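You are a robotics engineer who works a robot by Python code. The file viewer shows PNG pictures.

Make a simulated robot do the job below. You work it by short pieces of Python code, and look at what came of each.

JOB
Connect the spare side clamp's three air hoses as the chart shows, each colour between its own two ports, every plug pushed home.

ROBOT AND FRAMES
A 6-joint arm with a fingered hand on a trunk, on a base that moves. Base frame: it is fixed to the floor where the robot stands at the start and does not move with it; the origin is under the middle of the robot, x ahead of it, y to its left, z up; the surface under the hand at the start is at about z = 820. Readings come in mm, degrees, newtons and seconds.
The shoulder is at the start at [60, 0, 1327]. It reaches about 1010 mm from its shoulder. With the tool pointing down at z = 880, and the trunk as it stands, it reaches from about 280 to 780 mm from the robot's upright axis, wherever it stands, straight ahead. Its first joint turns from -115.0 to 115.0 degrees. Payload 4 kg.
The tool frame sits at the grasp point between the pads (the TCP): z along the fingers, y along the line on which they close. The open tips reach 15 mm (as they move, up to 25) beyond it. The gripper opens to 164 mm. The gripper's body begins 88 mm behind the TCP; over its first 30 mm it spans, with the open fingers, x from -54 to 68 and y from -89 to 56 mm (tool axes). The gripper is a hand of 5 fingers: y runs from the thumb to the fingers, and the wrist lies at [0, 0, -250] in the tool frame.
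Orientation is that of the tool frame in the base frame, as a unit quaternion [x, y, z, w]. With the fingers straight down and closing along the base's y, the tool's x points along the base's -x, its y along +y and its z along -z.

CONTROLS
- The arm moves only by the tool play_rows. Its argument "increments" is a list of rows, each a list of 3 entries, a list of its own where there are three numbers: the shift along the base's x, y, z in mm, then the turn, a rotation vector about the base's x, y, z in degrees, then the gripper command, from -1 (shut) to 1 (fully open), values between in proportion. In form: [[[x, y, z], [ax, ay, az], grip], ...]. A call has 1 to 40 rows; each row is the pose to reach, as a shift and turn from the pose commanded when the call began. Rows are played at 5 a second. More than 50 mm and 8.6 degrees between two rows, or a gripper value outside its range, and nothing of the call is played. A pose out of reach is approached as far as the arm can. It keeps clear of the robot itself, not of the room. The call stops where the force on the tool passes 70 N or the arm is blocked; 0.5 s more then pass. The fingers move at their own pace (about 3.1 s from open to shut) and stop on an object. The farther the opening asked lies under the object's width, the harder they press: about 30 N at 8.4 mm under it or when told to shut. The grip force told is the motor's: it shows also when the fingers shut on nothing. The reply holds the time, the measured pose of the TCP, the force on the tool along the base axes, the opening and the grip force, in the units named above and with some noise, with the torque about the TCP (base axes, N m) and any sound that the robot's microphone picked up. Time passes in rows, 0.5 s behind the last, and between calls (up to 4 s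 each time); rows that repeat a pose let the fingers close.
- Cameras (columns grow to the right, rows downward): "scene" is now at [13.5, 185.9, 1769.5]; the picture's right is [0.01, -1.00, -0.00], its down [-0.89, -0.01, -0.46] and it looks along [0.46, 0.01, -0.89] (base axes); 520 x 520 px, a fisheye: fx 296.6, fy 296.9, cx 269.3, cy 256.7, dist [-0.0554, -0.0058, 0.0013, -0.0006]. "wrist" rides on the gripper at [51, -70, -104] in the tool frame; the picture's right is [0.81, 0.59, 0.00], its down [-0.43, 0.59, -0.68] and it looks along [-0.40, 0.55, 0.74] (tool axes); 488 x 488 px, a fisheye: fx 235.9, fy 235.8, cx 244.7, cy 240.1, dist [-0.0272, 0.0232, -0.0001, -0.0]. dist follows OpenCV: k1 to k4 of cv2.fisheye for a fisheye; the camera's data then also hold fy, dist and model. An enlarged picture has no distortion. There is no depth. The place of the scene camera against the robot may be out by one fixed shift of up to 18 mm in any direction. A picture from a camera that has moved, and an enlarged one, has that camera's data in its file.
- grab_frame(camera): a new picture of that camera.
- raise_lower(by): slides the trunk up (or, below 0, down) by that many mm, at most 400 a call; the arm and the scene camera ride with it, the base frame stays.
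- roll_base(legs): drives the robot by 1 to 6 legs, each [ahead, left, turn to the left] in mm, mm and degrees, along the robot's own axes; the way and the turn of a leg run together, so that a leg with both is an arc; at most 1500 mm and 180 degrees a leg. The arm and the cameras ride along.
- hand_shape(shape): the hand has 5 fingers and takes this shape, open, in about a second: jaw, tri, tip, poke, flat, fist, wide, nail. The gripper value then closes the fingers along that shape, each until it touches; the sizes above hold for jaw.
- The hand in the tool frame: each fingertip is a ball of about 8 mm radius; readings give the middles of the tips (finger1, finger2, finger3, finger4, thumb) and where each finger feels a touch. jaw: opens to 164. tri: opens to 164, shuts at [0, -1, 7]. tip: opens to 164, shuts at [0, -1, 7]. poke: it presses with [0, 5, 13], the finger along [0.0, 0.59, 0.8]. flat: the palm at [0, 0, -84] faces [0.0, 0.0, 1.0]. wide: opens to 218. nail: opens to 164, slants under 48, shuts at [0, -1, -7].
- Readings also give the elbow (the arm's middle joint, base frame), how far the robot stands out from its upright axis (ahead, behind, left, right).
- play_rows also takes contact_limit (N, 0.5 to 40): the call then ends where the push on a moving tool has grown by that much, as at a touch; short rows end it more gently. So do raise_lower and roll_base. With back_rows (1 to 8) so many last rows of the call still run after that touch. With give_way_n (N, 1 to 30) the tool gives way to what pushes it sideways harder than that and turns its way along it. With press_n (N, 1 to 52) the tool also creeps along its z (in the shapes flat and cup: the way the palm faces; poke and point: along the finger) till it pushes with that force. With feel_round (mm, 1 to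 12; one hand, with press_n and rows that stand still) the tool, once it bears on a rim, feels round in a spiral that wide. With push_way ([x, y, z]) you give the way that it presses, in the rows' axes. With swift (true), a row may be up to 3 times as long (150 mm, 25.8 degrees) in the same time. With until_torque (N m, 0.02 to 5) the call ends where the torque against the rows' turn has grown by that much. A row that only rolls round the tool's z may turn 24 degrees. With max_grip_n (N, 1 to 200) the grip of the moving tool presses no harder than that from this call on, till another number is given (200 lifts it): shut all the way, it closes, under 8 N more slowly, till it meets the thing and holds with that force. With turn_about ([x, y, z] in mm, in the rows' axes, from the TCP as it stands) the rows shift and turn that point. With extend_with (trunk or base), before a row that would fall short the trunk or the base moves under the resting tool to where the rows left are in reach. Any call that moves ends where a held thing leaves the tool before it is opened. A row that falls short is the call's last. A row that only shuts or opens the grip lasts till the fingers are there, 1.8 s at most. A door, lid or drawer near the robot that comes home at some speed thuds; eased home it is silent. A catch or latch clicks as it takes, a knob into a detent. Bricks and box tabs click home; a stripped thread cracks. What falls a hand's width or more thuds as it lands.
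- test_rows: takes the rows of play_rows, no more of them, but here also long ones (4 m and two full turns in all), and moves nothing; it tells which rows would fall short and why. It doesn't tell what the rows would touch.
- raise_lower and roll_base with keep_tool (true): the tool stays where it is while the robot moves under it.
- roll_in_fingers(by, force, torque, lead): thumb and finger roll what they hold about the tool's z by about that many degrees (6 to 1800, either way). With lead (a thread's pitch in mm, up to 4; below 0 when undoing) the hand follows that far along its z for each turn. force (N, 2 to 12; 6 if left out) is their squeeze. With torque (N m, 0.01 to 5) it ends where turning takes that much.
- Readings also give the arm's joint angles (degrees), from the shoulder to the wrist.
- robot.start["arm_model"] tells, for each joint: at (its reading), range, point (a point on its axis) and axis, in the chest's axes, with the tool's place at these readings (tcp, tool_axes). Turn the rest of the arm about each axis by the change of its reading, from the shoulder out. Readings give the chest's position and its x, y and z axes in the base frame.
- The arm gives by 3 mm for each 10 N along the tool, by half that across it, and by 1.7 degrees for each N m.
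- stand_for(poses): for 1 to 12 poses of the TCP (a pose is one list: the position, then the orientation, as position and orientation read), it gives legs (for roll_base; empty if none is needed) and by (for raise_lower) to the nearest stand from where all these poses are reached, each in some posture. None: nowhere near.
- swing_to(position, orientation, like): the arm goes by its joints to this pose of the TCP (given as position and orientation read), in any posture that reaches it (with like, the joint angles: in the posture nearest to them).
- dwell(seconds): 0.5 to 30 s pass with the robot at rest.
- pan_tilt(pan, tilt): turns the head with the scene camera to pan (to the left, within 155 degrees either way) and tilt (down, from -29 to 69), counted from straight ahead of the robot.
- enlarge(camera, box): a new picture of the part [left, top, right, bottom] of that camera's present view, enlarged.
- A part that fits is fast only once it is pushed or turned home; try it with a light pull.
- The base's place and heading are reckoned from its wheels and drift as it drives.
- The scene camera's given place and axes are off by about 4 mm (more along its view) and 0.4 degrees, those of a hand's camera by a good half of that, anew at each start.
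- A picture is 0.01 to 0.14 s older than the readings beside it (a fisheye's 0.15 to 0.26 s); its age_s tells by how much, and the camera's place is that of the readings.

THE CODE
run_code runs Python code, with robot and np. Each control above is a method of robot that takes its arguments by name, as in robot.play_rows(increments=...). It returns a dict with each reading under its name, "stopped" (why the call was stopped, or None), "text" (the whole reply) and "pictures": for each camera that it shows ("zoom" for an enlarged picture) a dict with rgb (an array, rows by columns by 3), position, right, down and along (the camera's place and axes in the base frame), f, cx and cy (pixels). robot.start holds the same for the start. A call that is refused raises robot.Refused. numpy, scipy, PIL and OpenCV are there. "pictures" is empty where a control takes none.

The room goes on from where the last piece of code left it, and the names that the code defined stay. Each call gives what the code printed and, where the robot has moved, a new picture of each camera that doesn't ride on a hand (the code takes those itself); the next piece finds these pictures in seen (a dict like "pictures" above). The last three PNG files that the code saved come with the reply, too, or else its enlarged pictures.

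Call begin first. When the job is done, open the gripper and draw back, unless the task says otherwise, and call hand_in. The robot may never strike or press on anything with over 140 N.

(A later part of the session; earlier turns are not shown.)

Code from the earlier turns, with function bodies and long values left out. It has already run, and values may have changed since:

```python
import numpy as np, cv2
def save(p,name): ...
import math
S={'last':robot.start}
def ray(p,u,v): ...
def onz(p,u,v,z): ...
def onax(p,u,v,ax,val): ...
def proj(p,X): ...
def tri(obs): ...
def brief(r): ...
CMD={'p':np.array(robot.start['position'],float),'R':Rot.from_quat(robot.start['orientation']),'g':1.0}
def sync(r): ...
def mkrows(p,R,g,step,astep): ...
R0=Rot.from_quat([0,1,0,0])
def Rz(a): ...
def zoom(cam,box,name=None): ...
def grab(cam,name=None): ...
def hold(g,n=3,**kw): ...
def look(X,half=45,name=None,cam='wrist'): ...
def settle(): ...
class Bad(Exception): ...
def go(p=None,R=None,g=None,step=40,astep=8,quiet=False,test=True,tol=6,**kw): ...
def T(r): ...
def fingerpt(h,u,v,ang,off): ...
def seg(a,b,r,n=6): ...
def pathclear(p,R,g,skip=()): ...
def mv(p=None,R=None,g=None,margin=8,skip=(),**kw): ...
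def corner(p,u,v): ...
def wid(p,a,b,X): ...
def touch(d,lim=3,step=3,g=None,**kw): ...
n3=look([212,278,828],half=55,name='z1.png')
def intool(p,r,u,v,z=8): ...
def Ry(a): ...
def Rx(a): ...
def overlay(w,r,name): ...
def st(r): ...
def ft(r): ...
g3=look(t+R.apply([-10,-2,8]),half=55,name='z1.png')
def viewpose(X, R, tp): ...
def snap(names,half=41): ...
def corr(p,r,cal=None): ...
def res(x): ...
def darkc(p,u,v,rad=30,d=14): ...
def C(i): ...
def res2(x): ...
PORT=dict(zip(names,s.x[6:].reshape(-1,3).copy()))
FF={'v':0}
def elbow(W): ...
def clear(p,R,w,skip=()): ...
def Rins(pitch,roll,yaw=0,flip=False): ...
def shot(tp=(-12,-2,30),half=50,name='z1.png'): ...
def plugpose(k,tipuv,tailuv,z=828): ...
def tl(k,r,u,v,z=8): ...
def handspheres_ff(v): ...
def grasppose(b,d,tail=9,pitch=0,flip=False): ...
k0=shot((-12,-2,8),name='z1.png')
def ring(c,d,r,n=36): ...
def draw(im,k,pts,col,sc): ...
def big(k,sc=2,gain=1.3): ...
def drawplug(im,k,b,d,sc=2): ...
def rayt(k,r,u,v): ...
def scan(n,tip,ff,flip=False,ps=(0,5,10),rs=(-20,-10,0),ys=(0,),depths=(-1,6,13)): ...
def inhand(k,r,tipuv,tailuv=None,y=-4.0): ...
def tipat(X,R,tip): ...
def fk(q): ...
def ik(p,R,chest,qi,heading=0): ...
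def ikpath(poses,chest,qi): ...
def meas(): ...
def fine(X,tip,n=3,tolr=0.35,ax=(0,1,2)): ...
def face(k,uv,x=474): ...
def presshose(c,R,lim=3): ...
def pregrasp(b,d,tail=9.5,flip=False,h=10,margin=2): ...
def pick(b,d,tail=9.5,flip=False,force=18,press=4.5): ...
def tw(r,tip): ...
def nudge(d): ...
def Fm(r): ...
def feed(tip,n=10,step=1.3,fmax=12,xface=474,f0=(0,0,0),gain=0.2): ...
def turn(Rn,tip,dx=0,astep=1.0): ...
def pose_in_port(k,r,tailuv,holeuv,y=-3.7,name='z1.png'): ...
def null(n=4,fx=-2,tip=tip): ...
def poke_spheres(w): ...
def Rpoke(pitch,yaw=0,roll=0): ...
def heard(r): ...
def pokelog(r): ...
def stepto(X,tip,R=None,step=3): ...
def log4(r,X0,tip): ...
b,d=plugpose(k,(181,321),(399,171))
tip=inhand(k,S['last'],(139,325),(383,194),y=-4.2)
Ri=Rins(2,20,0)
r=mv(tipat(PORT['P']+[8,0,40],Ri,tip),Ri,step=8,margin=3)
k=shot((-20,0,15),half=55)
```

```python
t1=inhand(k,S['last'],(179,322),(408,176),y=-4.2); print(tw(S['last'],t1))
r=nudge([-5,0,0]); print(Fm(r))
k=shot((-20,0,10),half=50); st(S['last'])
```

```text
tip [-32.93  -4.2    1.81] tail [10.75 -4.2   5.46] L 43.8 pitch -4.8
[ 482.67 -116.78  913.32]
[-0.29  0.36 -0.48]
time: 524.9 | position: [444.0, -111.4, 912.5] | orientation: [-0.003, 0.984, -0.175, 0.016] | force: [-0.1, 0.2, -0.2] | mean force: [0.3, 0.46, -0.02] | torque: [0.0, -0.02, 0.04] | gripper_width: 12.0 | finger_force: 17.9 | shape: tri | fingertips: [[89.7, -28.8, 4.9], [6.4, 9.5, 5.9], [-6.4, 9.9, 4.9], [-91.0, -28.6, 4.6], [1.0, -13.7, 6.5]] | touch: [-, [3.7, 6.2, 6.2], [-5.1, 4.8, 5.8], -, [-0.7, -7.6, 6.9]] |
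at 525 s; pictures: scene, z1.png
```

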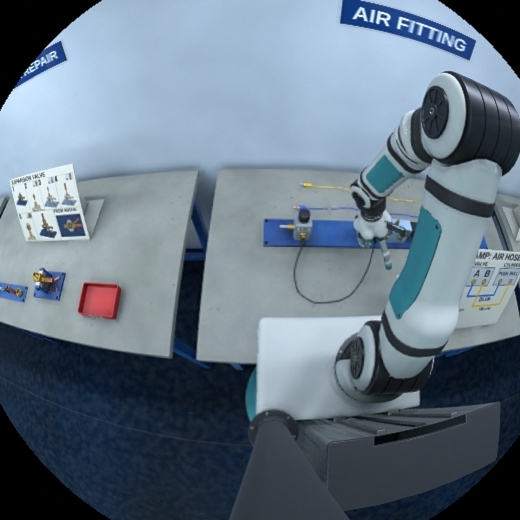

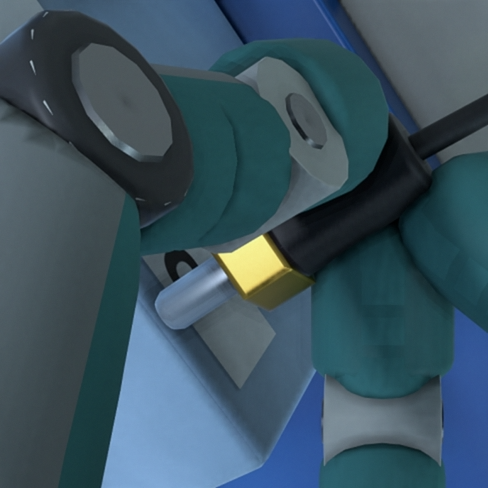

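```python
tip=inhand(k,S['last'],(168,313),(416,149),y=-4.6)
Ri=Rins(-2,20,0)
OFFS=np.zeros(3)
def track(X,tip,R=None,X0=None):
    global OFFS
    r=stepto(X-OFFS,tip,R); e=tw(r,tip)-X; OFFS=OFFS+0.6*e; log4(r,X0 if X0 is not None else X,tip)
    if np.linalg.norm(Fm(r))>14: raise Bad('force')
    return r
P=PORT['P']
for d,h in ((3,34),(3,27),(0,21),(-3,16),(-4,10),(-4,4),(-4,0),(-4,0)):
    r=track(P+[d,0,h],tip,Ri,P)
k=shot((-25,0,4),half=50); st(S['last']); print(proj(k,P),proj(k,tw(S['last'],tip)))
```

```text
tip [-33.07  -4.6   -0.03] tail [ 8.75 -4.6   4.88] L 42.1 pitch -6.7
[ 3.39  0.32 33.69] F [-0.14  0.04  0.02] T [0.0, 0.02, -0.01] f4 [-89.1, -28.8, 4.9] [-79.9, -27.7, -2.3] w 11.9 18.1
[ 3.39 -0.58 26.69] F [ 1.16 -0.26  0.5 ] T [-0.01, 0.0, 0.0] f4 [-89.6, -29.0, 4.2] [-79.9, -28.5, -8.9] w 11.9 18.4
[ 1.1   0.45 23.21] F [ 1.73 -0.09  2.59] T [-0.07, -0.2, 0.04] f4 [-93.2, -29.5, 3.2] [-81.6, -26.8, -13.8] w 12.1 18.0
[-2.69 -0.08 18.55] F [3.52 0.91 3.95] T [-0.08, -0.24, 0.15] f4 [-98.5, -32.1, -0.4] [-86.1, -27.5, -19.5] w 12.2 18.2
[-3.22  0.04 10.44] F [ 4.09 -0.32  6.3 ] T [-0.12, -0.36, 0.02] f4 [-103.4, -34.1, -4.1] [-85.5, -28.7, -26.2] w 12.2 18.1
[-2.73  1.47  3.46] F [ 4.1  -0.12  6.46] T [-0.07, -0.37, 0.07] f4 [-106.6, -34.8, -7.1] [-85.8, -28.5, -33.5] w 12.4 18.2
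[-5.01 -0.49  2.3 ] F [4.11 1.03 6.72] T [-0.15, -0.4, 0.12] f4 [-110.2, -36.2, -10.6] [-87.3, -29.0, -35.8] w 12.5 18.1
[-3.41 -1.46  0.54] F [4.56 0.97 7.45] T [-0.13, -0.48, 0.16] f4 [-110.2, -36.2, -10.6] [-87.5, -28.3, -37.6] w 12.5 17.7
time: 536.1 | position: [437.1, -112.9, 869.5] | orientation: [0.002, 0.984, -0.176, -0.009] | force: [4.8, 1.0, 8.6] | mean force: [4.85, 1.0, 7.44] | torque: [-0.19, -0.51, 0.14] | gripper_width: 12.5 | finger_force: 18.2 | shape: tri | fingertips: [[89.7, -28.8, 4.9], [6.4, 8.3, 6.3], [-7.0, 9.4, 5.1], [-110.2, -36.2, -10.6], [1.0, -13.7, 6.5]] | touch: [-, [4.6, 5.0, 7.0], [-5.2, 5.8, 6.0], [-86.8, -28.4, -37.3], [-1.4, -8.1, 7.6]] | 
[190.04 278.15] [200.2 261.4]
at 536 s; pictures: scene, z1.png
```

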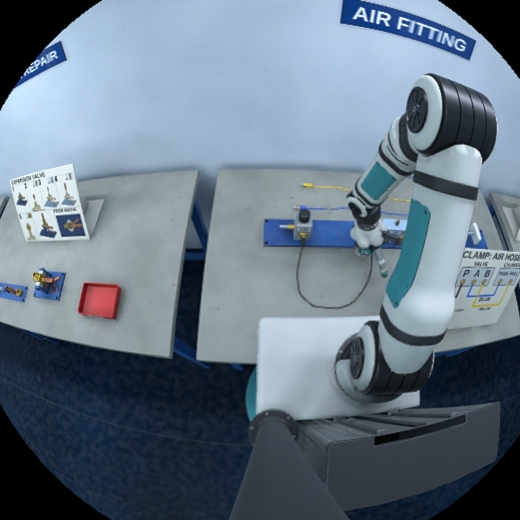

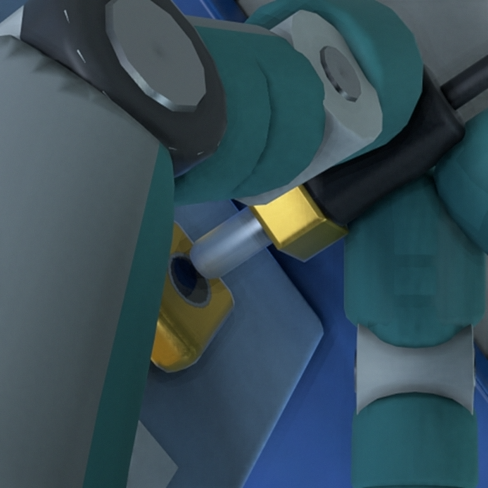

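```python
tip=inhand(k,S['last'],(203,261),(447,97),y=-4.6)
c=darkc(k,186,280,d=22); print(c,face(k,c)-P)
for d in (-2.5,-1.8,-1.2,-0.5,0.3,1.0):
    r=track(P+[d,0,0],tip,Ri,P)
    if Fm(r)[0]<-1: break
k=shot((-30,0,2),half=41); st(S['last']); print(proj(k,P),proj(k,tw(S['last'],tip)))
```

```text
tip [-32.5   -4.6   -0.32] tail [ 9.01 -4.6   5.08] L 41.9 pitch -7.4
(np.float64(186.23349056603774), np.float64(275.81485849056605), 848) [ 0.42 -0.52 -0.2 ]
[-2.4   0.3  -0.73] F [3.61 0.24 6.7 ] T [-0.11, -0.44, 0.07] f4 [-110.2, -36.2, -10.6] [-84.9, -27.8, -38.5] w 12.5 18.6
[-2.59  0.34 -0.37] F [ 3.6  -0.05  5.17] T [-0.08, -0.3, 0.06] f4 [-110.2, -36.2, -10.6] [-84.9, -27.4, -38.7] w 13.1 17.8
[-2.89 -0.18 -0.89] F [1.09 0.42 4.88] T [-0.09, -0.31, 0.08] f4 [-109.4, -36.0, -8.7] [-84.4, -27.4, -38.4] w 12.2 18.2
[-2.49 -0.7  -1.13] F [-1.16  0.75  4.29] T [-0.09, -0.28, 0.03] f4 [-109.4, -36.0, -8.7] [-84.2, -28.1, -39.0] w 12.1 18.2
time: 541.0 | position: [438.6, -112.1, 868.0] | orientation: [0.003, 0.984, -0.175, -0.016] | force: [-1.4, 0.7, 4.0] | mean force: [-1.63, -0.09, 4.52] | torque: [-0.1, -0.29, 0.06] | gripper_width: 12.1 | finger_force: 17.6 | shape: tri | fingertips: [[89.7, -28.8, 4.9], [6.7, 9.5, 5.5], [-6.8, 10.9, 5.6], [-109.4, -36.0, -8.7], [-0.4, -11.9, 6.4]] | touch: [-, [4.9, 5.9, 7.8], [-5.7, 5.8, 5.8], [-84.4, -27.5, -39.3], [-1.1, -8.1, 6.8]] | 
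[209.27 250.39] [225.21 231.59]
at 541 s; pictures: scene, z1.png
```

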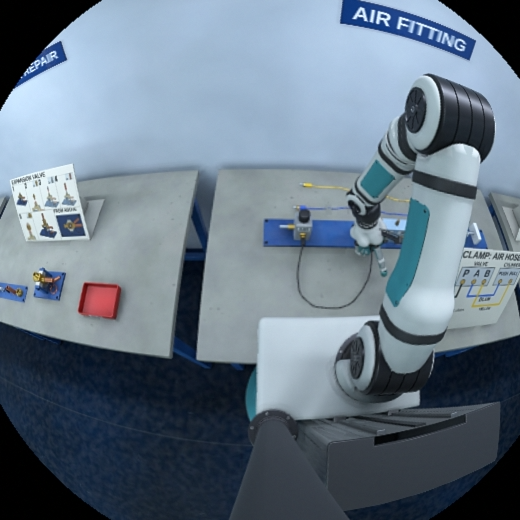

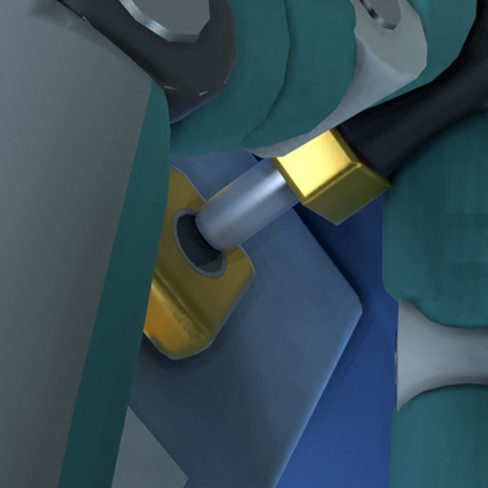

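```python
h=face(k,(201,245)); a=face(k,(211,230),473.7); print('offset',a-h,'hole',h-P); t,R=T(S['last']); print('tip in tool',R.inv().apply(a-t))
im=big(k,2,1.4); draw(im,k,ring(h,np.array([1.,0,0]),3.5),(0,255,0),2); d=R.apply([-1,0,-0.05]); d/=np.linalg.norm(d); drawplug(im,k,a-d*42.4,d); save(cv2.resize(im[200:600,300:850],None,fx=2,fy=2),'z1.png')
```

```text
offset [-0.3  -0.27 -3.12] hole [ 0.42 -1.04  0.03]
tip in tool [-35.17  -4.49   1.65]
at 541 s; pictures: z1.png
```

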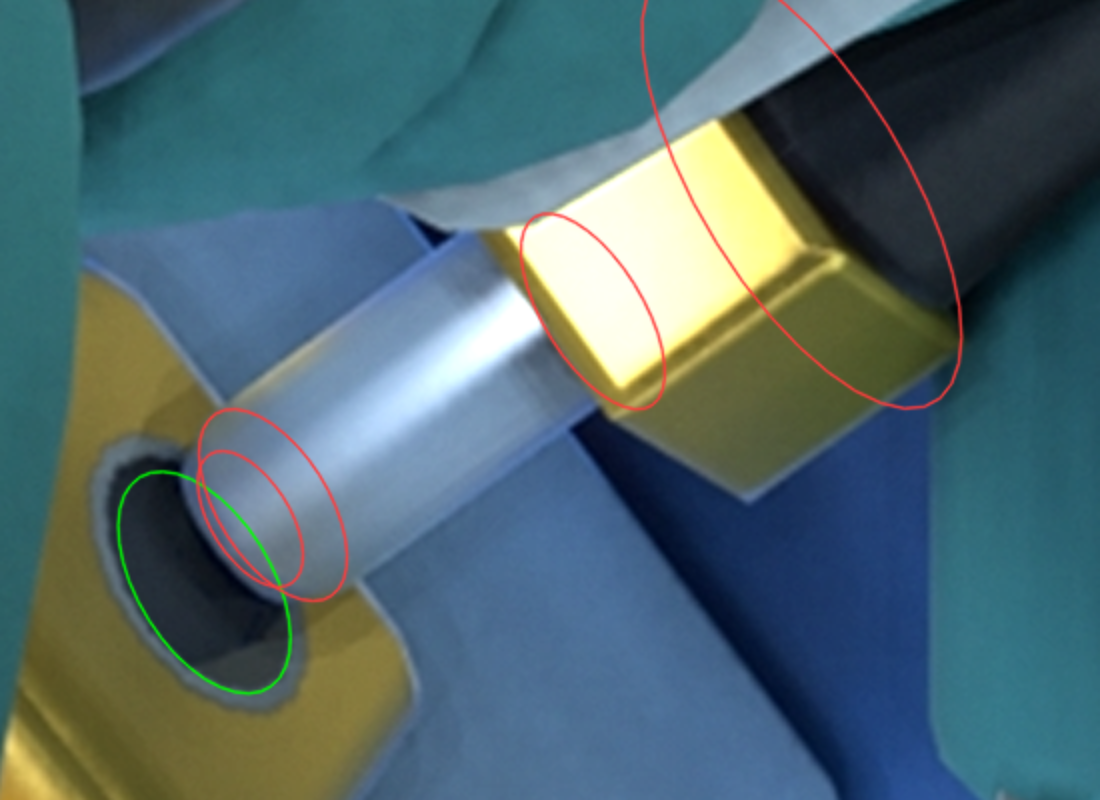

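```python
X0=tw(S['last'],tip)
r=nudge([-1.2,0,1.2]); log4(r,X0,tip)
for i in range(5):
    e=X0+[0,0.2,2.9]-tw(S['last'],tip)
    r=nudge([0.0 if i<2 else 0.5,np.clip(e[1]*0.7,-1,1),np.clip(e[2]*0.8,-1.0,1.0)]); log4(r,X0,tip)
    if tw(r,tip)[0]-X0[0]>1.3: break
k=shot((-30,0,2),half=41); st(S['last'])
```

```text
[ 1.21 -0.74  2.88] F [0.23 0.36 3.45] T [-0.06, -0.08, 0.06] f4 [-108.8, -35.0, -8.8] [-84.1, -27.9, -37.6] w 12.2 17.8
[-0.   -1.    2.19] F [ 0.89 -0.7   2.7 ] T [-0.02, -0.1, -0.04] f4 [-108.1, -36.2, -9.5] [-84.5, -27.7, -38.1] w 12.1 18.0
[-0.71 -0.    1.91] F [ 1.04 -1.28  1.92] T [0.02, -0.02, -0.04] f4 [-108.3, -36.3, -7.8] [-83.7, -27.8, -37.4] w 12.2 17.8
[-0.42  0.23  2.31] F [-1.57 -1.6   1.34] T [0.05, 0.05, -0.06] f4 [-108.3, -36.3, -7.8] [-83.4, -28.2, -37.5] w 12.3 18.4
time: 546.7
position: [441.7, -110.9, 871.6]
orientation: [0.004, 0.985, -0.173, -0.017]
force: [2.4, -1.0, 0.4]
mean force: [-0.19, -1.06, 1.11]
torque: [-0.01, 0.0, -0.04]
gripper_width: 11.6
finger_force: 17.9
shape: tri
fingertips: [[89.7, -28.8, 4.9], [6.4, 4.8, 3.8], [-6.5, 3.5, 2.9], [-104.0, -33.9, -5.4], [0.4, -5.6, 2.4]]
touch: [-, -, -, [-80.9, -27.8, -35.9], -]
joint angles: [4.0, 30.8, 0.0, 129.1, -45.9, 28.5, -51.3]
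elbow: [270.3, -13.8, 1474.7]
joints allow a turn about the tool's z of: [220.0, -120.0]
trunk travel left (down, up): [-719.0, 271.0]
robot x, y, heading: [-7.4, -2.2, -0.1]
stands out: [557.0, 308.0, 308.0, 308.0]
chest position: [1.3, 1.3, 1190.6]
chest axes: [[1.0, 0.0011, -0.0015], [-0.0011, 1.0, -0.0007], [0.0015, 0.0007, 1.0]]
head pan, tilt: [0.8, 62.8]
stops so far: 1, the hardest at 75 N
stopped in row 3: the held thing left the tool; the commanded pose is now the measured one
Traceback (most recent call last):
  File "code100", line 6, in <module>
    r=nudge([0.0 if i<2 else 0.5,np.clip(e[1]*0.7,-1,1),np.clip(e[2]*0.8,-1.0,1.0)]); log4(r,X0,tip)
  File "code74", line 6, in nudge
    if r['stopped']: print(r['text']); sync(r); raise Bad('stop')
                                                ^^^^^^^^^^^^^^^^^
Bad: stop
at 547 s; pictures: scene
```

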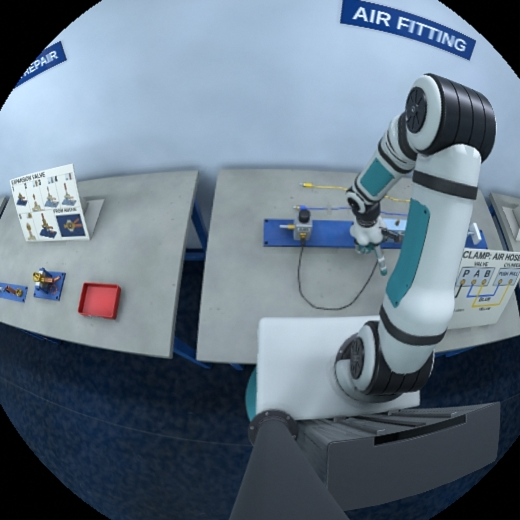

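```python
r=settle(); st(r); w=grab('wrist','w.png'); k=shot((-20,0,25),half=70)
```

```text
time: 549.4 | position: [442.0, -110.6, 871.9] | orientation: [0.004, 0.985, -0.174, -0.017] | force: [2.6, -2.0, 2.5] | mean force: [3.7, -1.25, 2.04] | torque: [0.03, -0.04, -0.05] | gripper_width: 11.6 | finger_force: 18.4 | shape: tri | fingertips: [[89.7, -28.8, 4.9], [6.4, 4.8, 3.8], [-6.5, 3.5, 2.9], [-102.8, -34.0, -3.9], [0.4, -5.6, 2.4]] | touch: [-, -, -, [-81.3, -25.9, -36.2], -] |
at 551 s; pictures: scene, w.png, z1.png
```

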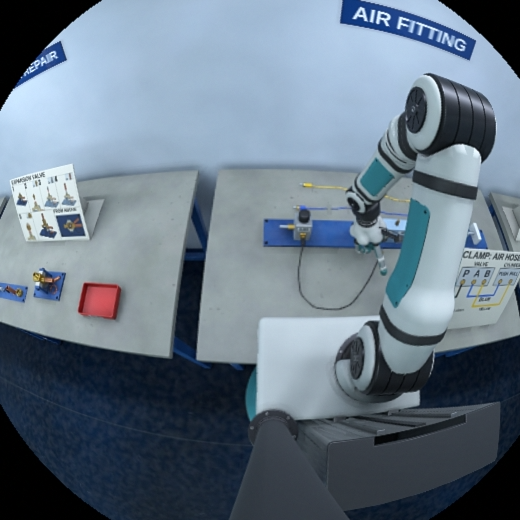

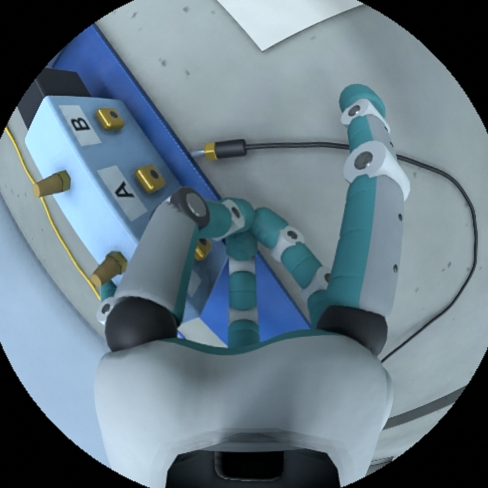

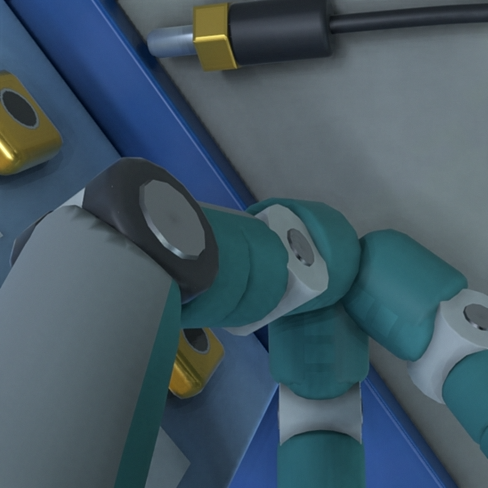

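```python
Ri=CMD['R']; tp0=np.array([-33,-4,3.])
r=hold(-0.45,6); FF['v']=0; print(Fm(r))
r=stepto(tw(r,tp0)+[3,0,12],tp0,step=4); print(Fm(r)); r=stepto(tw(r,tp0)+[2,0,60],tp0,step=8); print(Fm(r))
r=mv(CMD['p']+[0,0,40],margin=3)
r=mv([425,-120,960],Rz(-35)*R0,astep=4,margin=5)
k=shot((-30,-10,130),half=60)
```

```text
[ 0.71 -0.15  0.52]
[ 0.1   0.   -0.03]
[ 0.2  -0.03  0.34]
clr (22.4, 'valve', 'f3', np.float64(0.2)) t 560.2 pos [449.4, -110.0, 984.8] q [0.003, 0.985, -0.174, -0.019] F [0.8, -0.2, 1.4] T [0.02, -0.05, 0.0] w 44.4 ff 0.2 stopped: None
clr (28.9, 'm2', 'f4', np.float64(1.0)) t 563.2 pos [425.0, -120.4, 960.4] q [0.304, 0.953, -0.001, 0.001] F [0.4, -0.2, -0.7] T [0.02, -0.01, 0.0] w 44.4 ff 0.1 stopped: None
at 564 s; pictures: scene, z1.png
```

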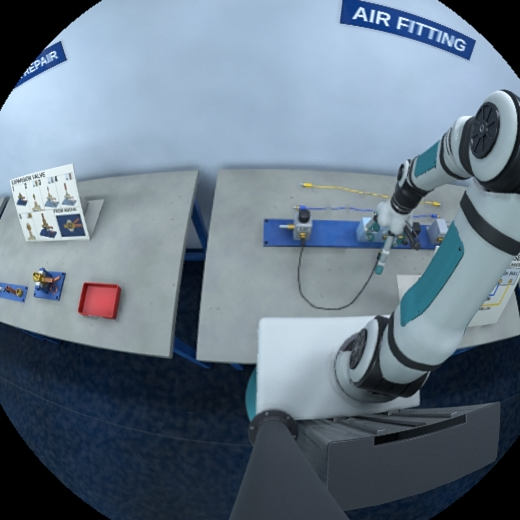

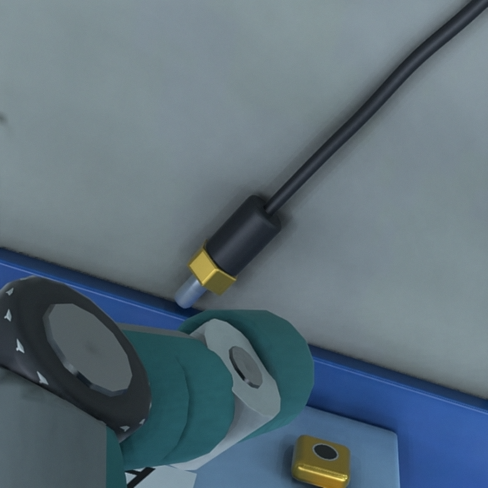

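```python
def hexang(k,tipuv,tailuv,verts,s=21.9):
    b,d=plugpose(k,tipuv,tailuv); c=b+d*s; side=np.cross([0,0,1.],d)
    for uv in verts:
        o,dd=ray(k,*uv); X=o+dd*((c-o)@d)/(dd@d)-c; print('   r %.1f ang %.0f'%(np.linalg.norm(X),math.degrees(math.atan2(X@side,X[2]))))
hexang(k0,(136,315),(378,174),[(215,242),(241,286),(277,298)])
rr={'position':[219.6,278.1,836.1],'orientation':[0.999,-0.041,-0.002,0.003]}
hexang(corr(n3,rr),(133,294),(356,165),[(205,226),(231,268),(259,281)])
hexang(g3,(92,296),(331,206),[(181,241),(201,286),(223,300)])
b,d=plugpose(k,(184,302),(268,211))
```

```text
tip [519.06 258.3  828.  ] tail [477.86 268.07 828.  ] len 42.3 dir -13.3
   r 7.7 ang -54
   r 8.0 ang -3
   r 7.9 ang 66
tip [190.56 283.58 828.  ] tail [232.93 280.26 828.  ] len 42.5 dir 175.5
   r 8.0 ang -56
   r 7.9 ang -2
   r 7.8 ang 53
tip [190.79 289.48 828.  ] tail [229.87 278.26 828.  ] len 40.7 dir 164.0
   r 5.0 ang -69
   r 5.3 ang 20
   r 8.4 ang 80
tip [ 460.05 -172.69  828.  ] tail [ 422.93 -153.48  828.  ] len 41.8 dir -27.4
at 564 s; pictures: none, as the robot has not moved
```

```python
hp=[onz(k,u,v,823) for u,v in [(340,138),(400,72),(470,12)]]; print(hp)
c=hp[0]
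r=mv([400,-125,930],Rz(-35)*R0)
r=robot.raise_lower(by=40,keep_tool=True); sync(r); print(r['joint angles'])
r=mv([c[0],c[1],900],Rz(-45)*R0)
presshose(c,Rz(-45)*R0)
print(pathclear(CMD['p']+[-55,65,0],CMD['R'],-0.92,('table',)))
r=go(CMD['p']+[-50,70,0],step=6); st(r)
r=go(CMD['p']+[0,0,30],g=-0.45,step=8)
r=mv([372,-90,875],Rz(-45)*R0,step=20)
k=shot((-10,0,47),half=70)
```

```text
[array([ 397.88, -138.64,  823.  ]), array([ 376.74, -127.95,  823.  ]), array([ 357.96, -115.27,  823.  ])]
clr (19.0, 'm2', 'f4', np.float64(0.75)) t 564.7 pos [399.4, -121.7, 928.5] q [0.303, 0.953, -0.001, 0.001] F [0.1, -0.8, -1.1] T [0.02, -0.01, 0.02] w 44.4 ff 0.1 stopped: None
[20.0, 23.1, 0.0, 135.3, -0.1, 21.4, -74.6]
clr (17.4, 'valve', 'f4', np.float64(0.5)) t 566.9 pos [398.5, -139.9, 899.1] q [0.381, 0.925, 0.0, 0.0] F [-0.4, 0.0, -0.3] T [-0.03, -0.02, -0.02] w 44.4 ff 0.1 stopped: None
clr (10.7, 'portP', 'f3', np.float64(1.0)) t 567.9 pos [399.1, -141.4, 859.4] q [0.38, 0.925, 0.0, 0.0] F [0.0, -0.5, -0.1] T [0.01, 0.03, 0.0] w 14.2 ff 8.9 stopped: None
t 572.8 pos [397.4, -141.2, 837.5] q [0.38, 0.925, -0.001, 0.001] F [0.4, 0.1, 2.3] T [-0.02, 0.0, -0.03] w 7.0 ff 0.1 stopped: stopped in row 10: the force on the tool changed by as much as was asked; the commanded pose now lies on the row's line, as far along as the tool got
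time: 573.4 | position: [399.0, -142.5, 838.1] | orientation: [0.38, 0.925, -0.001, 0.001] | force: [0.5, -0.3, 3.6] | torque: [-0.02, -0.06, -0.03] | gripper_width: 7.1 | finger_force: 0.1 | shape: tri | fingertips: [[109.0, -36.5, -6.6], [7.2, 8.7, 6.5], [-6.6, 9.5, 6.1], [-112.8, -35.4, -10.8], [-1.1, -10.6, 5.8]] | 
(15.2, 'plate', 'f4', np.float64(0.1))
t 577.0 pos [349.1, -71.4, 836.9] q [0.38, 0.925, -0.001, 0.001] F [-0.1, -0.2, 0.9] T [0.02, 0.03, 0.03] w 6.7 ff 0.0 stopped: None
time: 577.0 | position: [349.1, -71.4, 836.9] | orientation: [0.38, 0.925, -0.001, 0.001] | force: [-0.1, -0.2, 0.9] | torque: [0.02, 0.03, 0.03] | gripper_width: 6.7 | finger_force: 0.0 | shape: tri | fingertips: [[109.0, -36.5, -6.6], [7.0, 9.7, 7.5], [-7.0, 10.5, 6.9], [-112.8, -35.4, -10.8], [-0.1, -11.8, 7.3]] | 
t 578.3 pos [347.0, -70.5, 866.0] q [0.38, 0.925, -0.001, 0.001] F [0.0, -0.6, 1.5] T [-0.03, -0.02, 0.02] w 44.9 ff 0.0 stopped: None
clr (32.4, 'table', 'f2', np.float64(0.25)) t 579.1 pos [374.7, -89.3, 874.3] q [0.384, 0.923, 0.003, -0.003] F [0.4, -0.3, -0.8] T [-0.02, -0.02, -0.02] w 44.6 ff 0.0 stopped: None
at 580 s; pictures: scene, z1.png
```

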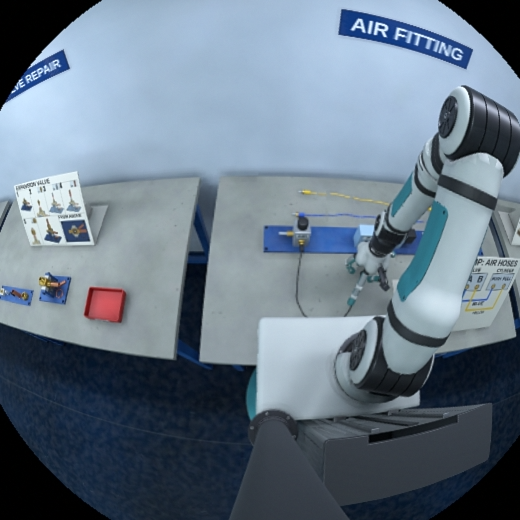

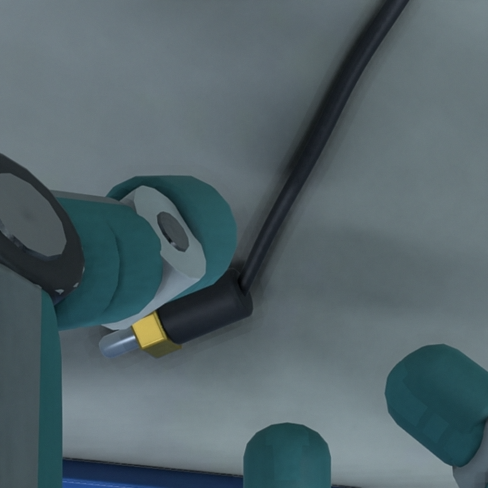

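```python
b,d=plugpose(k,(105,347),(243,291))
k=pregrasp(b,d)
```

```text
tip [ 410.85 -134.1   828.  ] tail [387.23 -99.17 828.  ] len 42.2 dir -55.9
clr (16.8, 'valve', 'f3', np.float64(1.0)) t 580.3 pos [398.7, -105.5, 874.1] q [0.472, 0.882, 0.002, -0.004] F [-0.2, -0.5, -0.6] T [-0.01, 0.03, 0.02] w 44.6 ff 0.0 stopped: None
clr (7.3, 'portP', 'f3', np.float64(1.0)) t 581.3 pos [396.8, -103.6, 846.3] q [0.471, 0.882, 0.002, -0.003] F [0.3, -0.3, -0.2] T [-0.01, 0.01, -0.02] w 44.6 ff 0.0 stopped: None
at 582 s; pictures: scene, z1.png
```

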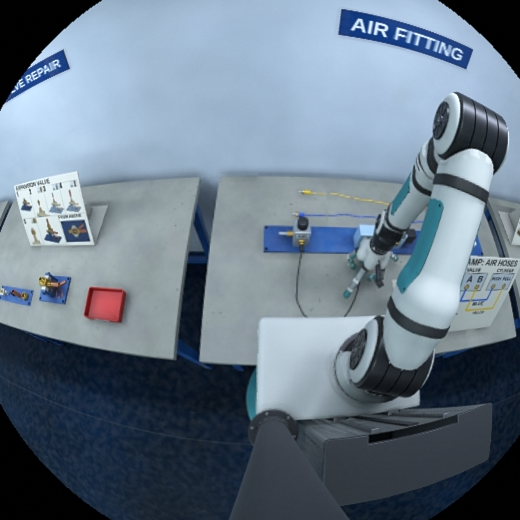

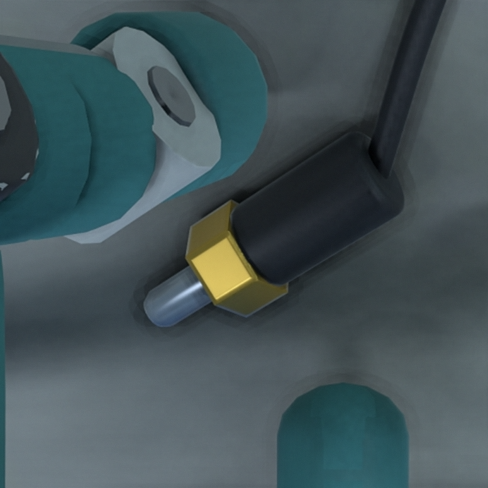

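```python
b,d=plugpose(k,(156,313),(384,172))
k=pick(b,d,press=4.5,force=30); ims=[k['rgb']]
r=mv([385,-60,858],Rz(-45)*R0,step=10,margin=3)
r=mv([385,10,858],Rz(-10)*R0,step=10,margin=3)
r=mv([438,20,858],R0,step=10,margin=3)
k=shot((-12,-2,8)); st(S['last']); ims.append(k['rgb']); save(np.hstack(ims),'z1.png')
```

```text
tip [ 412.71 -131.95  828.  ] tail [388.58 -96.66 828.  ] len 42.8 dir -55.6
t 585.6 pos [396.0, -101.1, 835.5] q [0.467, 0.884, 0.001, -0.003] F [-0.6, 0.2, 2.6] T [-0.02, -0.03, 0.02] w 28.0 ff 0.0 stopped: stopped in row 9: the force on the tool changed by as much as was asked; the commanded pose now lies on the row's line, as far along as the tool got
time: 588.8 | position: [395.7, -101.7, 834.7] | orientation: [0.467, 0.884, 0.001, -0.004] | force: [-0.8, -1.2, 2.6] | mean force: [-0.2, -0.13, 3.25] | torque: [0.0, 0.01, -0.02] | gripper_width: 11.6 | finger_force: 7.9 | shape: tri | fingertips: [[101.5, -33.3, 0.2], [8.6, 10.7, 5.8], [-7.8, 10.8, 6.3], [-92.7, -30.8, 4.2], [-0.1, -13.3, 6.5]] | touch: [-, [4.0, 6.6, 8.2], [-6.0, 4.9, 7.1], -, [-1.1, -9.0, 9.5]] | 
time: 591.4 | position: [396.0, -101.5, 848.8] | orientation: [0.467, 0.884, 0.002, -0.003] | force: [-0.2, -0.5, -0.5] | mean force: [-0.01, 0.01, -0.13] | torque: [0.0, 0.03, -0.02] | gripper_width: 11.5 | finger_force: 20.8 | shape: tri | fingertips: [[99.1, -31.8, -0.2], [7.3, 9.4, 5.8], [-6.5, 10.1, 6.6], [-88.9, -29.2, 5.0], [0.1, -12.3, 6.1]] | touch: [-, [4.1, 6.0, 6.5], [-6.1, 4.9, 6.4], -, [-1.1, -6.9, 6.7]] | 
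clr (15.6, 'table', 'f2', np.float64(0.2)) t 593.0 pos [386.1, -59.7, 855.6] q [0.383, 0.924, 0.003, -0.003] F [-0.6, 0.3, -0.3] T [-0.03, 0.02, 0.0] w 11.5 ff 20.6 stopped: None
clr (13.7, 'plate', 'f4', np.float64(0.83)) t 594.9 pos [383.4, 10.1, 858.0] q [0.09, 0.996, 0.0, -0.004] F [0.1, -0.6, 0.2] T [0.01, -0.01, -0.02] w 11.4 ff 21.2 stopped: None
clr (13.7, 'plate', 'f4', np.float64(0.17)) t 596.6 pos [435.6, 18.1, 856.9] q [0.001, 1.0, 0.001, -0.001] F [-0.2, 0.2, -0.5] T [-0.01, 0.02, 0.01] w 11.4 ff 21.0 stopped: None
time: 597.1 | position: [435.8, 18.3, 856.8] | orientation: [0.002, 1.0, 0.001, -0.001] | force: [0.1, -0.6, 0.1] | mean force: [-0.29, 0.05, -0.23] | torque: [0.03, -0.01, -0.01] | gripper_width: 11.4 | finger_force: 21.2 | shape: tri | fingertips: [[99.7, -32.1, -0.2], [7.3, 9.4, 5.8], [-6.5, 10.1, 6.6], [-88.9, -29.2, 5.0], [0.1, -12.3, 6.1]] | touch: [-, [4.0, 6.0, 6.6], [-6.0, 5.5, 5.7], -, [-1.1, -6.9, 7.4]] |
at 597 s; pictures: scene, z1.png
```

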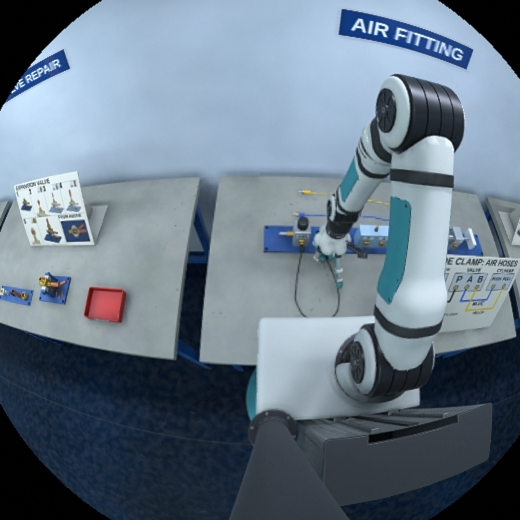

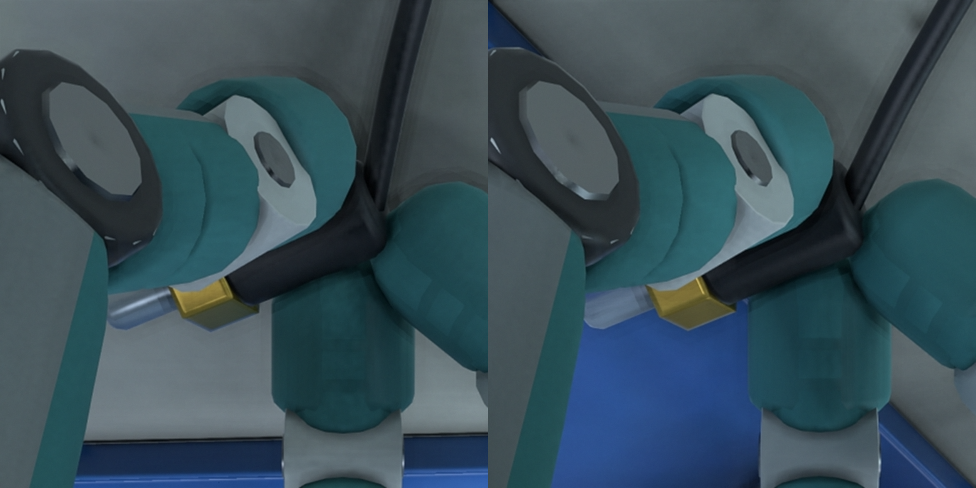

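```python
print(inhand(k,S['last'],(108,317),(372,203),y=-4))
r=mv([350,0,858],Rz(-25)*R0,step=12,margin=3)
r=go([350,0,842],step=5,quiet=True); r=touch([0,0,-9],lim=2.5,step=0.8)
r=hold(-0.45,5); FF['v']=0
r=go(CMD['p']+[0,0,10],step=4,quiet=True)
k=shot((-12,-2,18))
```

```text
tip [-38.96  -4.     9.71] tail [ 7.57 -4.    1.11] L 47.3 pitch 10.5
[-38.96  -4.     9.71]
clr (13.7, 'plate', 'f4', np.float64(0.09)) t 599.3 pos [351.2, -1.3, 857.5] q [0.217, 0.976, -0.001, -0.002] F [-0.4, -0.6, -0.9] T [-0.04, -0.06, 0.02] w 11.4 ff 21.5 stopped: None
t 602.9 pos [350.1, 0.1, 835.3] q [0.216, 0.976, -0.002, -0.001] F [-0.3, 0.6, -0.1] T [0.0, -0.01, 0.01] w 11.6 ff 21.1 stopped: stopped in row 10: the force on the tool changed by as much as was asked; the commanded pose now lies on the row's line, as far along as the tool got
at 606 s; pictures: scene, z1.png
```

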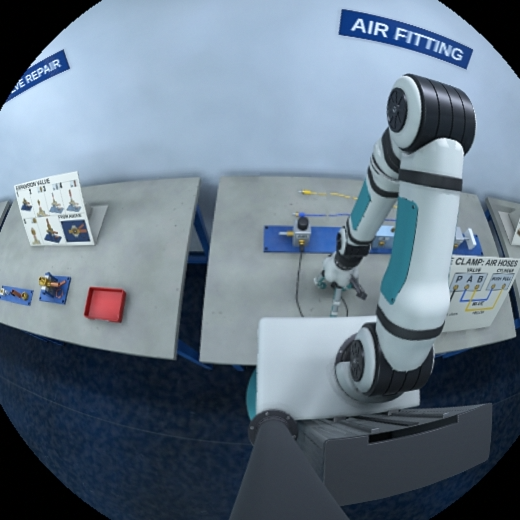

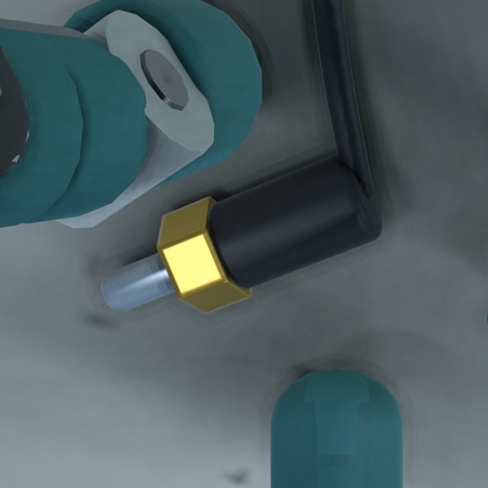

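```python
def pick(b,d,tail=11.5,flip=False,force=30,press=4.5,pitch=0):
    pg,Rg=grasppose(b,d,tail=tail,flip=flip,pitch=pitch)
    go(pg+[0,0,4],Rg,g=-0.66,step=10,quiet=True); r=hold(-0.66,2,max_grip_n=6)
    for i in range(3):
        e=pg+[0,0,2]-np.array(r['position']); 
        if i and np.linalg.norm(e[:2])<0.7: break
        r=nudge([e[0]*0.8,e[1]*0.8,-1.5 if i==0 else 0])
    r=touch([0,0,-7],lim=3,step=0.7)
    r=hold(-0.68,4,press_n=press); sync(r); CMD['R']=Rg
    t,R=T(r); print('tail in tool',R.inv().apply(b-t))
    r=hold(-1,8,max_grip_n=8); st(r)
    r=hold(-1,3,max_grip_n=force); FF['v']=force
    r=go(CMD['p']+[0,0,15],step=4,quiet=True)
    k=shot((12 if flip else -12,-2,8)); st(S['last']); return k
b,d=plugpose(k,(111,294),(362,195))
k=pick(b,d)
```

```text
tip [378.42 -23.11 828.  ] tail [344.46   0.76 828.  ] len 41.5 dir -35.1
t 611.3 pos [356.9, -4.1, 835.8] q [0.302, 0.953, -0.001, 0.003] F [-0.8, -0.5, 0.5] T [0.01, 0.0, 0.02] w 28.7 ff 0.1 stopped: stopped in row 8: the force on the tool changed by as much as was asked; the commanded pose now lies on the row's line, as far along as the tool got
tail in tool [11.62 -3.43  7.43]
time: 614.7 | position: [355.5, -2.2, 835.4] | orientation: [0.302, 0.953, -0.001, 0.001] | force: [-0.6, 0.2, 4.3] | mean force: [-0.36, -0.18, 5.23] | torque: [-0.04, 0.02, -0.01] | gripper_width: 13.7 | finger_force: 7.9 | shape: tri | fingertips: [[99.0, -32.2, 0.4], [8.3, 10.6, 5.8], [-5.9, 11.7, 6.3], [-93.5, -31.5, 3.4], [-0.2, -12.4, 5.6]] | touch: [-, [8.7, 7.0, 8.7], [-7.5, 6.2, 6.9], -, [0.3, -8.7, 8.9]] | 
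time: 617.6 | position: [355.8, -2.7, 849.6] | orientation: [0.302, 0.953, 0.0, 0.003] | force: [-0.4, 0.4, -0.3] | mean force: [-0.27, -0.27, -0.54] | torque: [-0.01, 0.01, -0.01] | gripper_width: 14.0 | finger_force: 29.5 | shape: tri | fingertips: [[88.3, -28.5, 5.5], [7.8, 9.3, 4.4], [-5.5, 9.7, 4.5], [-89.9, -29.2, 4.8], [0.9, -11.5, 4.7]] | touch: [-, [7.0, 5.8, 5.7], [-5.9, 6.2, 5.5], -, [-0.3, -8.1, 5.7]] |
at 618 s; pictures: scene, z1.png
```

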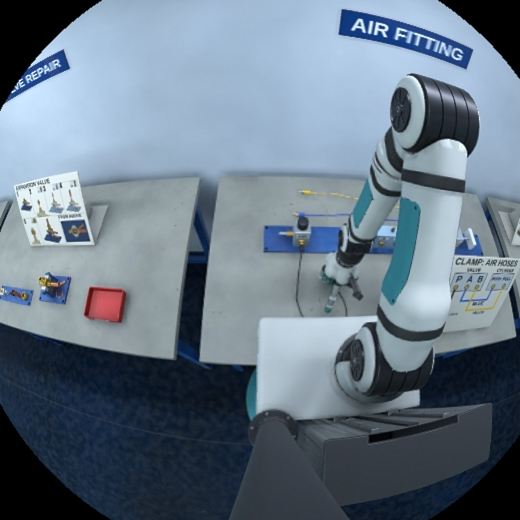

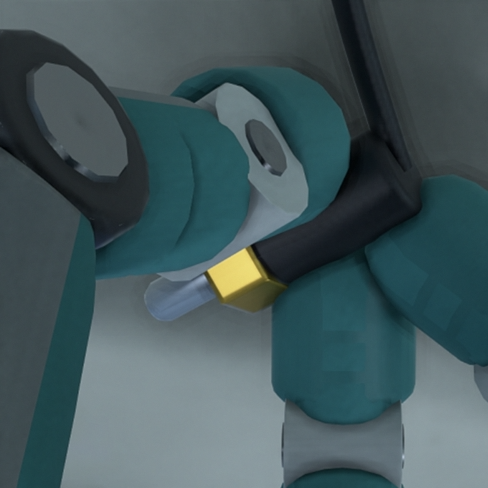

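```python
print(inhand(k,S['last'],(155,304),(399,167),y=-3.7))
tip=np.array([-31,-3.7,6.])
r=mv([365,-10,900],Rz(-25)*R0,step=15)
r=mv([400,-60,965],Rz(-10)*R0,step=18)
r=robot.raise_lower(by=1190-S['last']['chest position'][2],keep_tool=True); sync(r)
Ri=Rins(2,20,0)
r=mv(tipat(P+[5,0,85],Ri,tip),Ri,step=12,astep=3,margin=4)
r=mv(tipat(P+[5,0,55],Ri,tip),Ri,step=8,margin=3)
k=shot((-14,0,8),half=50); st(S['last'])
```

```text
tip [-29.7   -3.7    6.09] tail [11.65 -3.7   5.3 ] L 41.4 pitch 1.1
[-29.7   -3.7    6.09]
clr (22.4, 'table', 'f2', np.float64(0.17)) t 618.7 pos [364.9, -9.3, 898.0] q [0.217, 0.976, 0.002, 0.0] F [-0.1, 0.7, 0.5] T [-0.02, 0.02, 0.01] w 14.0 ff 30.0 stopped: None
clr (21.3, 'valve', 'f4', np.float64(0.55)) t 620.3 pos [399.6, -59.9, 964.7] q [0.087, 0.996, 0.003, -0.002] F [0.2, 0.3, 0.1] T [0.02, 0.0, 0.01] w 14.0 ff 30.5 stopped: None
clr (23.8, 'm1', 'f4', np.float64(0.62)) t 623.7 pos [446.0, -111.4, 957.4] q [-0.002, 0.985, -0.174, 0.018] F [0.2, 0.6, 0.8] T [0.03, -0.03, 0.01] w 13.8 ff 30.1 stopped: None
clr (16.8, 'm1', 'f4', np.float64(1.0)) t 624.9 pos [447.4, -109.8, 927.1] q [-0.002, 0.985, -0.174, 0.018] F [-0.3, -0.3, -0.2] T [-0.02, -0.03, 0.03] w 13.7 ff 30.0 stopped: None
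time: 625.4 | position: [447.3, -109.7, 927.3] | orientation: [-0.003, 0.985, -0.174, 0.018] | force: [0.8, 0.0, -0.9] | mean force: [0.19, 0.01, 0.02] | torque: [0.02, 0.02, 0.01] | gripper_width: 13.7 | finger_force: 29.7 | shape: tri | fingertips: [[88.3, -28.5, 5.5], [7.8, 9.3, 4.4], [-7.0, 9.0, 5.1], [-89.9, -29.2, 4.8], [0.9, -11.5, 4.7]] | touch: [-, [7.2, 4.9, 7.3], [-5.7, 5.3, 6.8], -, [-0.1, -8.2, 7.3]] |
at 625 s; pictures: scene, z1.png
```

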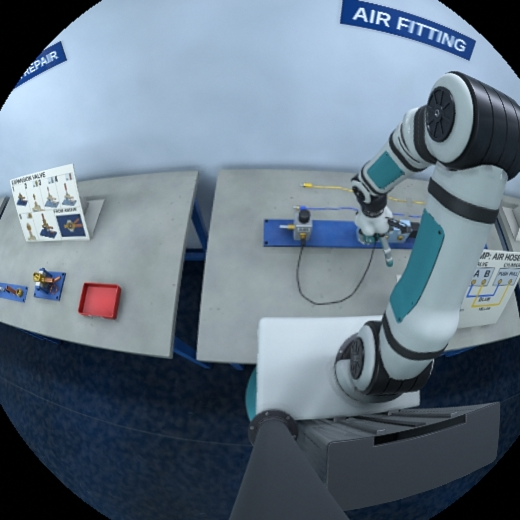

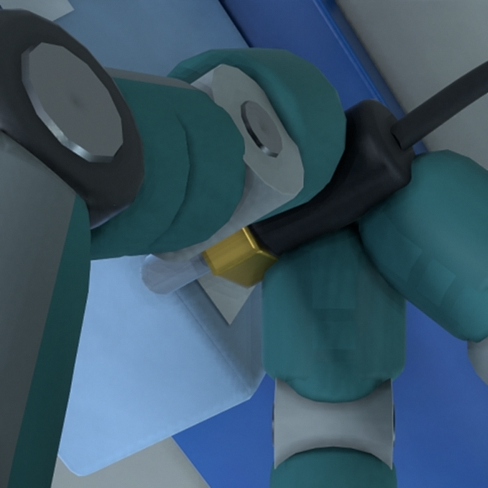

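```python
tip=inhand(k,S['last'],(152,277),(394,135),y=-3.7)
OFFS=tw(S['last'],tip)-(CMD['p']+CMD['R'].apply(tip)); print(OFFS)
for d,h in ((4,44),(4,34),(3,26),(0,20),(-3,15),(-3.5,8),(-3,2),(-2.5,0),(-2.5,0)):
    r=track(P+[d,0,h],tip,Ri,P)
k=shot((-18,0,6),half=50); st(S['last']); print(proj(k,P),proj(k,tw(S['last'],tip)))
```

```text
tip [-31.18  -3.7    8.72] tail [10.78 -3.7   9.1 ] L 42.0 pitch -0.5
[-0.07  1.12 -1.02]
[ 4.8  -1.6  44.43] F [ 0.05 -0.08 -0.46] T [-0.01, 0.0, 0.03] f4 [-89.9, -29.2, 4.8] None w 13.8 30.2
[ 2.2  -0.2  33.63] F [ 0.   -0.03 -0.3 ] T [-0.03, -0.02, -0.01] f4 [-89.9, -29.2, 4.8] None w 13.8 29.8
[ 3.   -1.2  25.43] F [-0.13  0.11 -0.04] T [0.03, -0.03, -0.02] f4 [-89.9, -29.2, 4.8] None w 13.8 29.4
[ 0.1   1.2  20.83] F [ 1.24 -0.41  0.41] T [0.0, -0.01, 0.0] f4 [-91.2, -28.6, 3.9] [-81.6, -28.8, -2.6] w 13.8 29.5
time: 632.5
position: [440.7, -110.1, 892.1]
orientation: [-0.005, 0.984, -0.175, 0.021]
force: [2.2, -0.6, 0.5]
mean force: [2.27, 0.23, 2.06]
torque: [-0.03, -0.02, 0.11]
gripper_width: 13.1
finger_force: 30.3
shape: tri
fingertips: [[88.3, -28.5, 5.5], [5.6, 4.8, 2.1], [-7.8, 4.0, 3.0], [-93.1, -30.2, 3.0], [0.0, -3.4, -0.4]]
touch: [-, -, -, [-82.8, -27.8, -6.0], -]
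joint angles: [3.9, 26.0, 0.0, 133.2, -51.6, 25.9, -46.5]
elbow: [247.3, -11.0, 1492.3]
joints allow a turn about the tool's z of: [220.0, -120.0]
trunk travel left (down, up): [-720.0, 270.0]
robot x, y, heading: [-7.5, -2.2, -0.1]
stands out: [545.0, 308.0, 308.0, 308.0]
chest position: [1.5, 1.3, 1191.5]
chest axes: [[1.0, 0.001, -0.0014], [-0.001, 1.0, -0.0007], [0.0014, 0.0007, 1.0]]
head pan, tilt: [0.8, 62.8]
stops so far: 1, the hardest at 75 N
stopped in row 5: the held thing left the tool; the commanded pose is now the measured one
Traceback (most recent call last):
  File "code110", line 5, in <module>
    r=track(P+[d,0,h],tip,Ri,P)
  File "code97", line 7, in track
    r=stepto(X-OFFS,tip,R); e=tw(r,tip)-X; OFFS=OFFS+0.6*e; log4(r,X0 if X0 is not None else X,tip)
  File "code89", line 8, in stepto
    if r['stopped']: print(r['text']); sync(r); raise Bad('stop')
                                                ^^^^^^^^^^^^^^^^^
Bad: stop
at 633 s; pictures: scene
```

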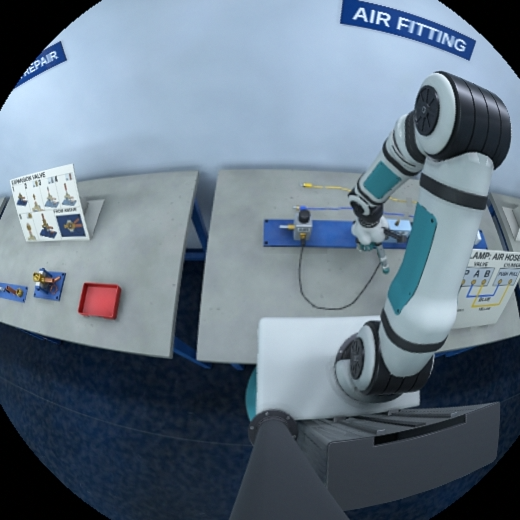

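```python
r=hold(-0.45,6); FF['v']=0; print(Fm(r))
r=stepto(tw(r,tp0)+[3,0,12],tp0,step=4); print(Fm(r)); r=stepto(tw(r,tp0)+[2,0,60],tp0,step=8); print(Fm(r))
r=mv([420,-110,960],Rz(-35)*R0,astep=4,margin=5)
k=shot((-25,0,130),half=70)
```

```text
[ 0.41 -0.19  0.08]
[ 0.24  0.29 -0.02]
[0.26 0.08 0.38]
clr (28.2, 'm2', 'f4', np.float64(1.0)) t 643.4 pos [419.5, -108.7, 961.0] q [0.299, 0.954, -0.002, 0.0] F [-0.4, 0.6, 0.6] T [-0.02, -0.01, 0.0] w 44.0 ff 0.0 stopped: None
at 644 s; pictures: scene, z1.png
```

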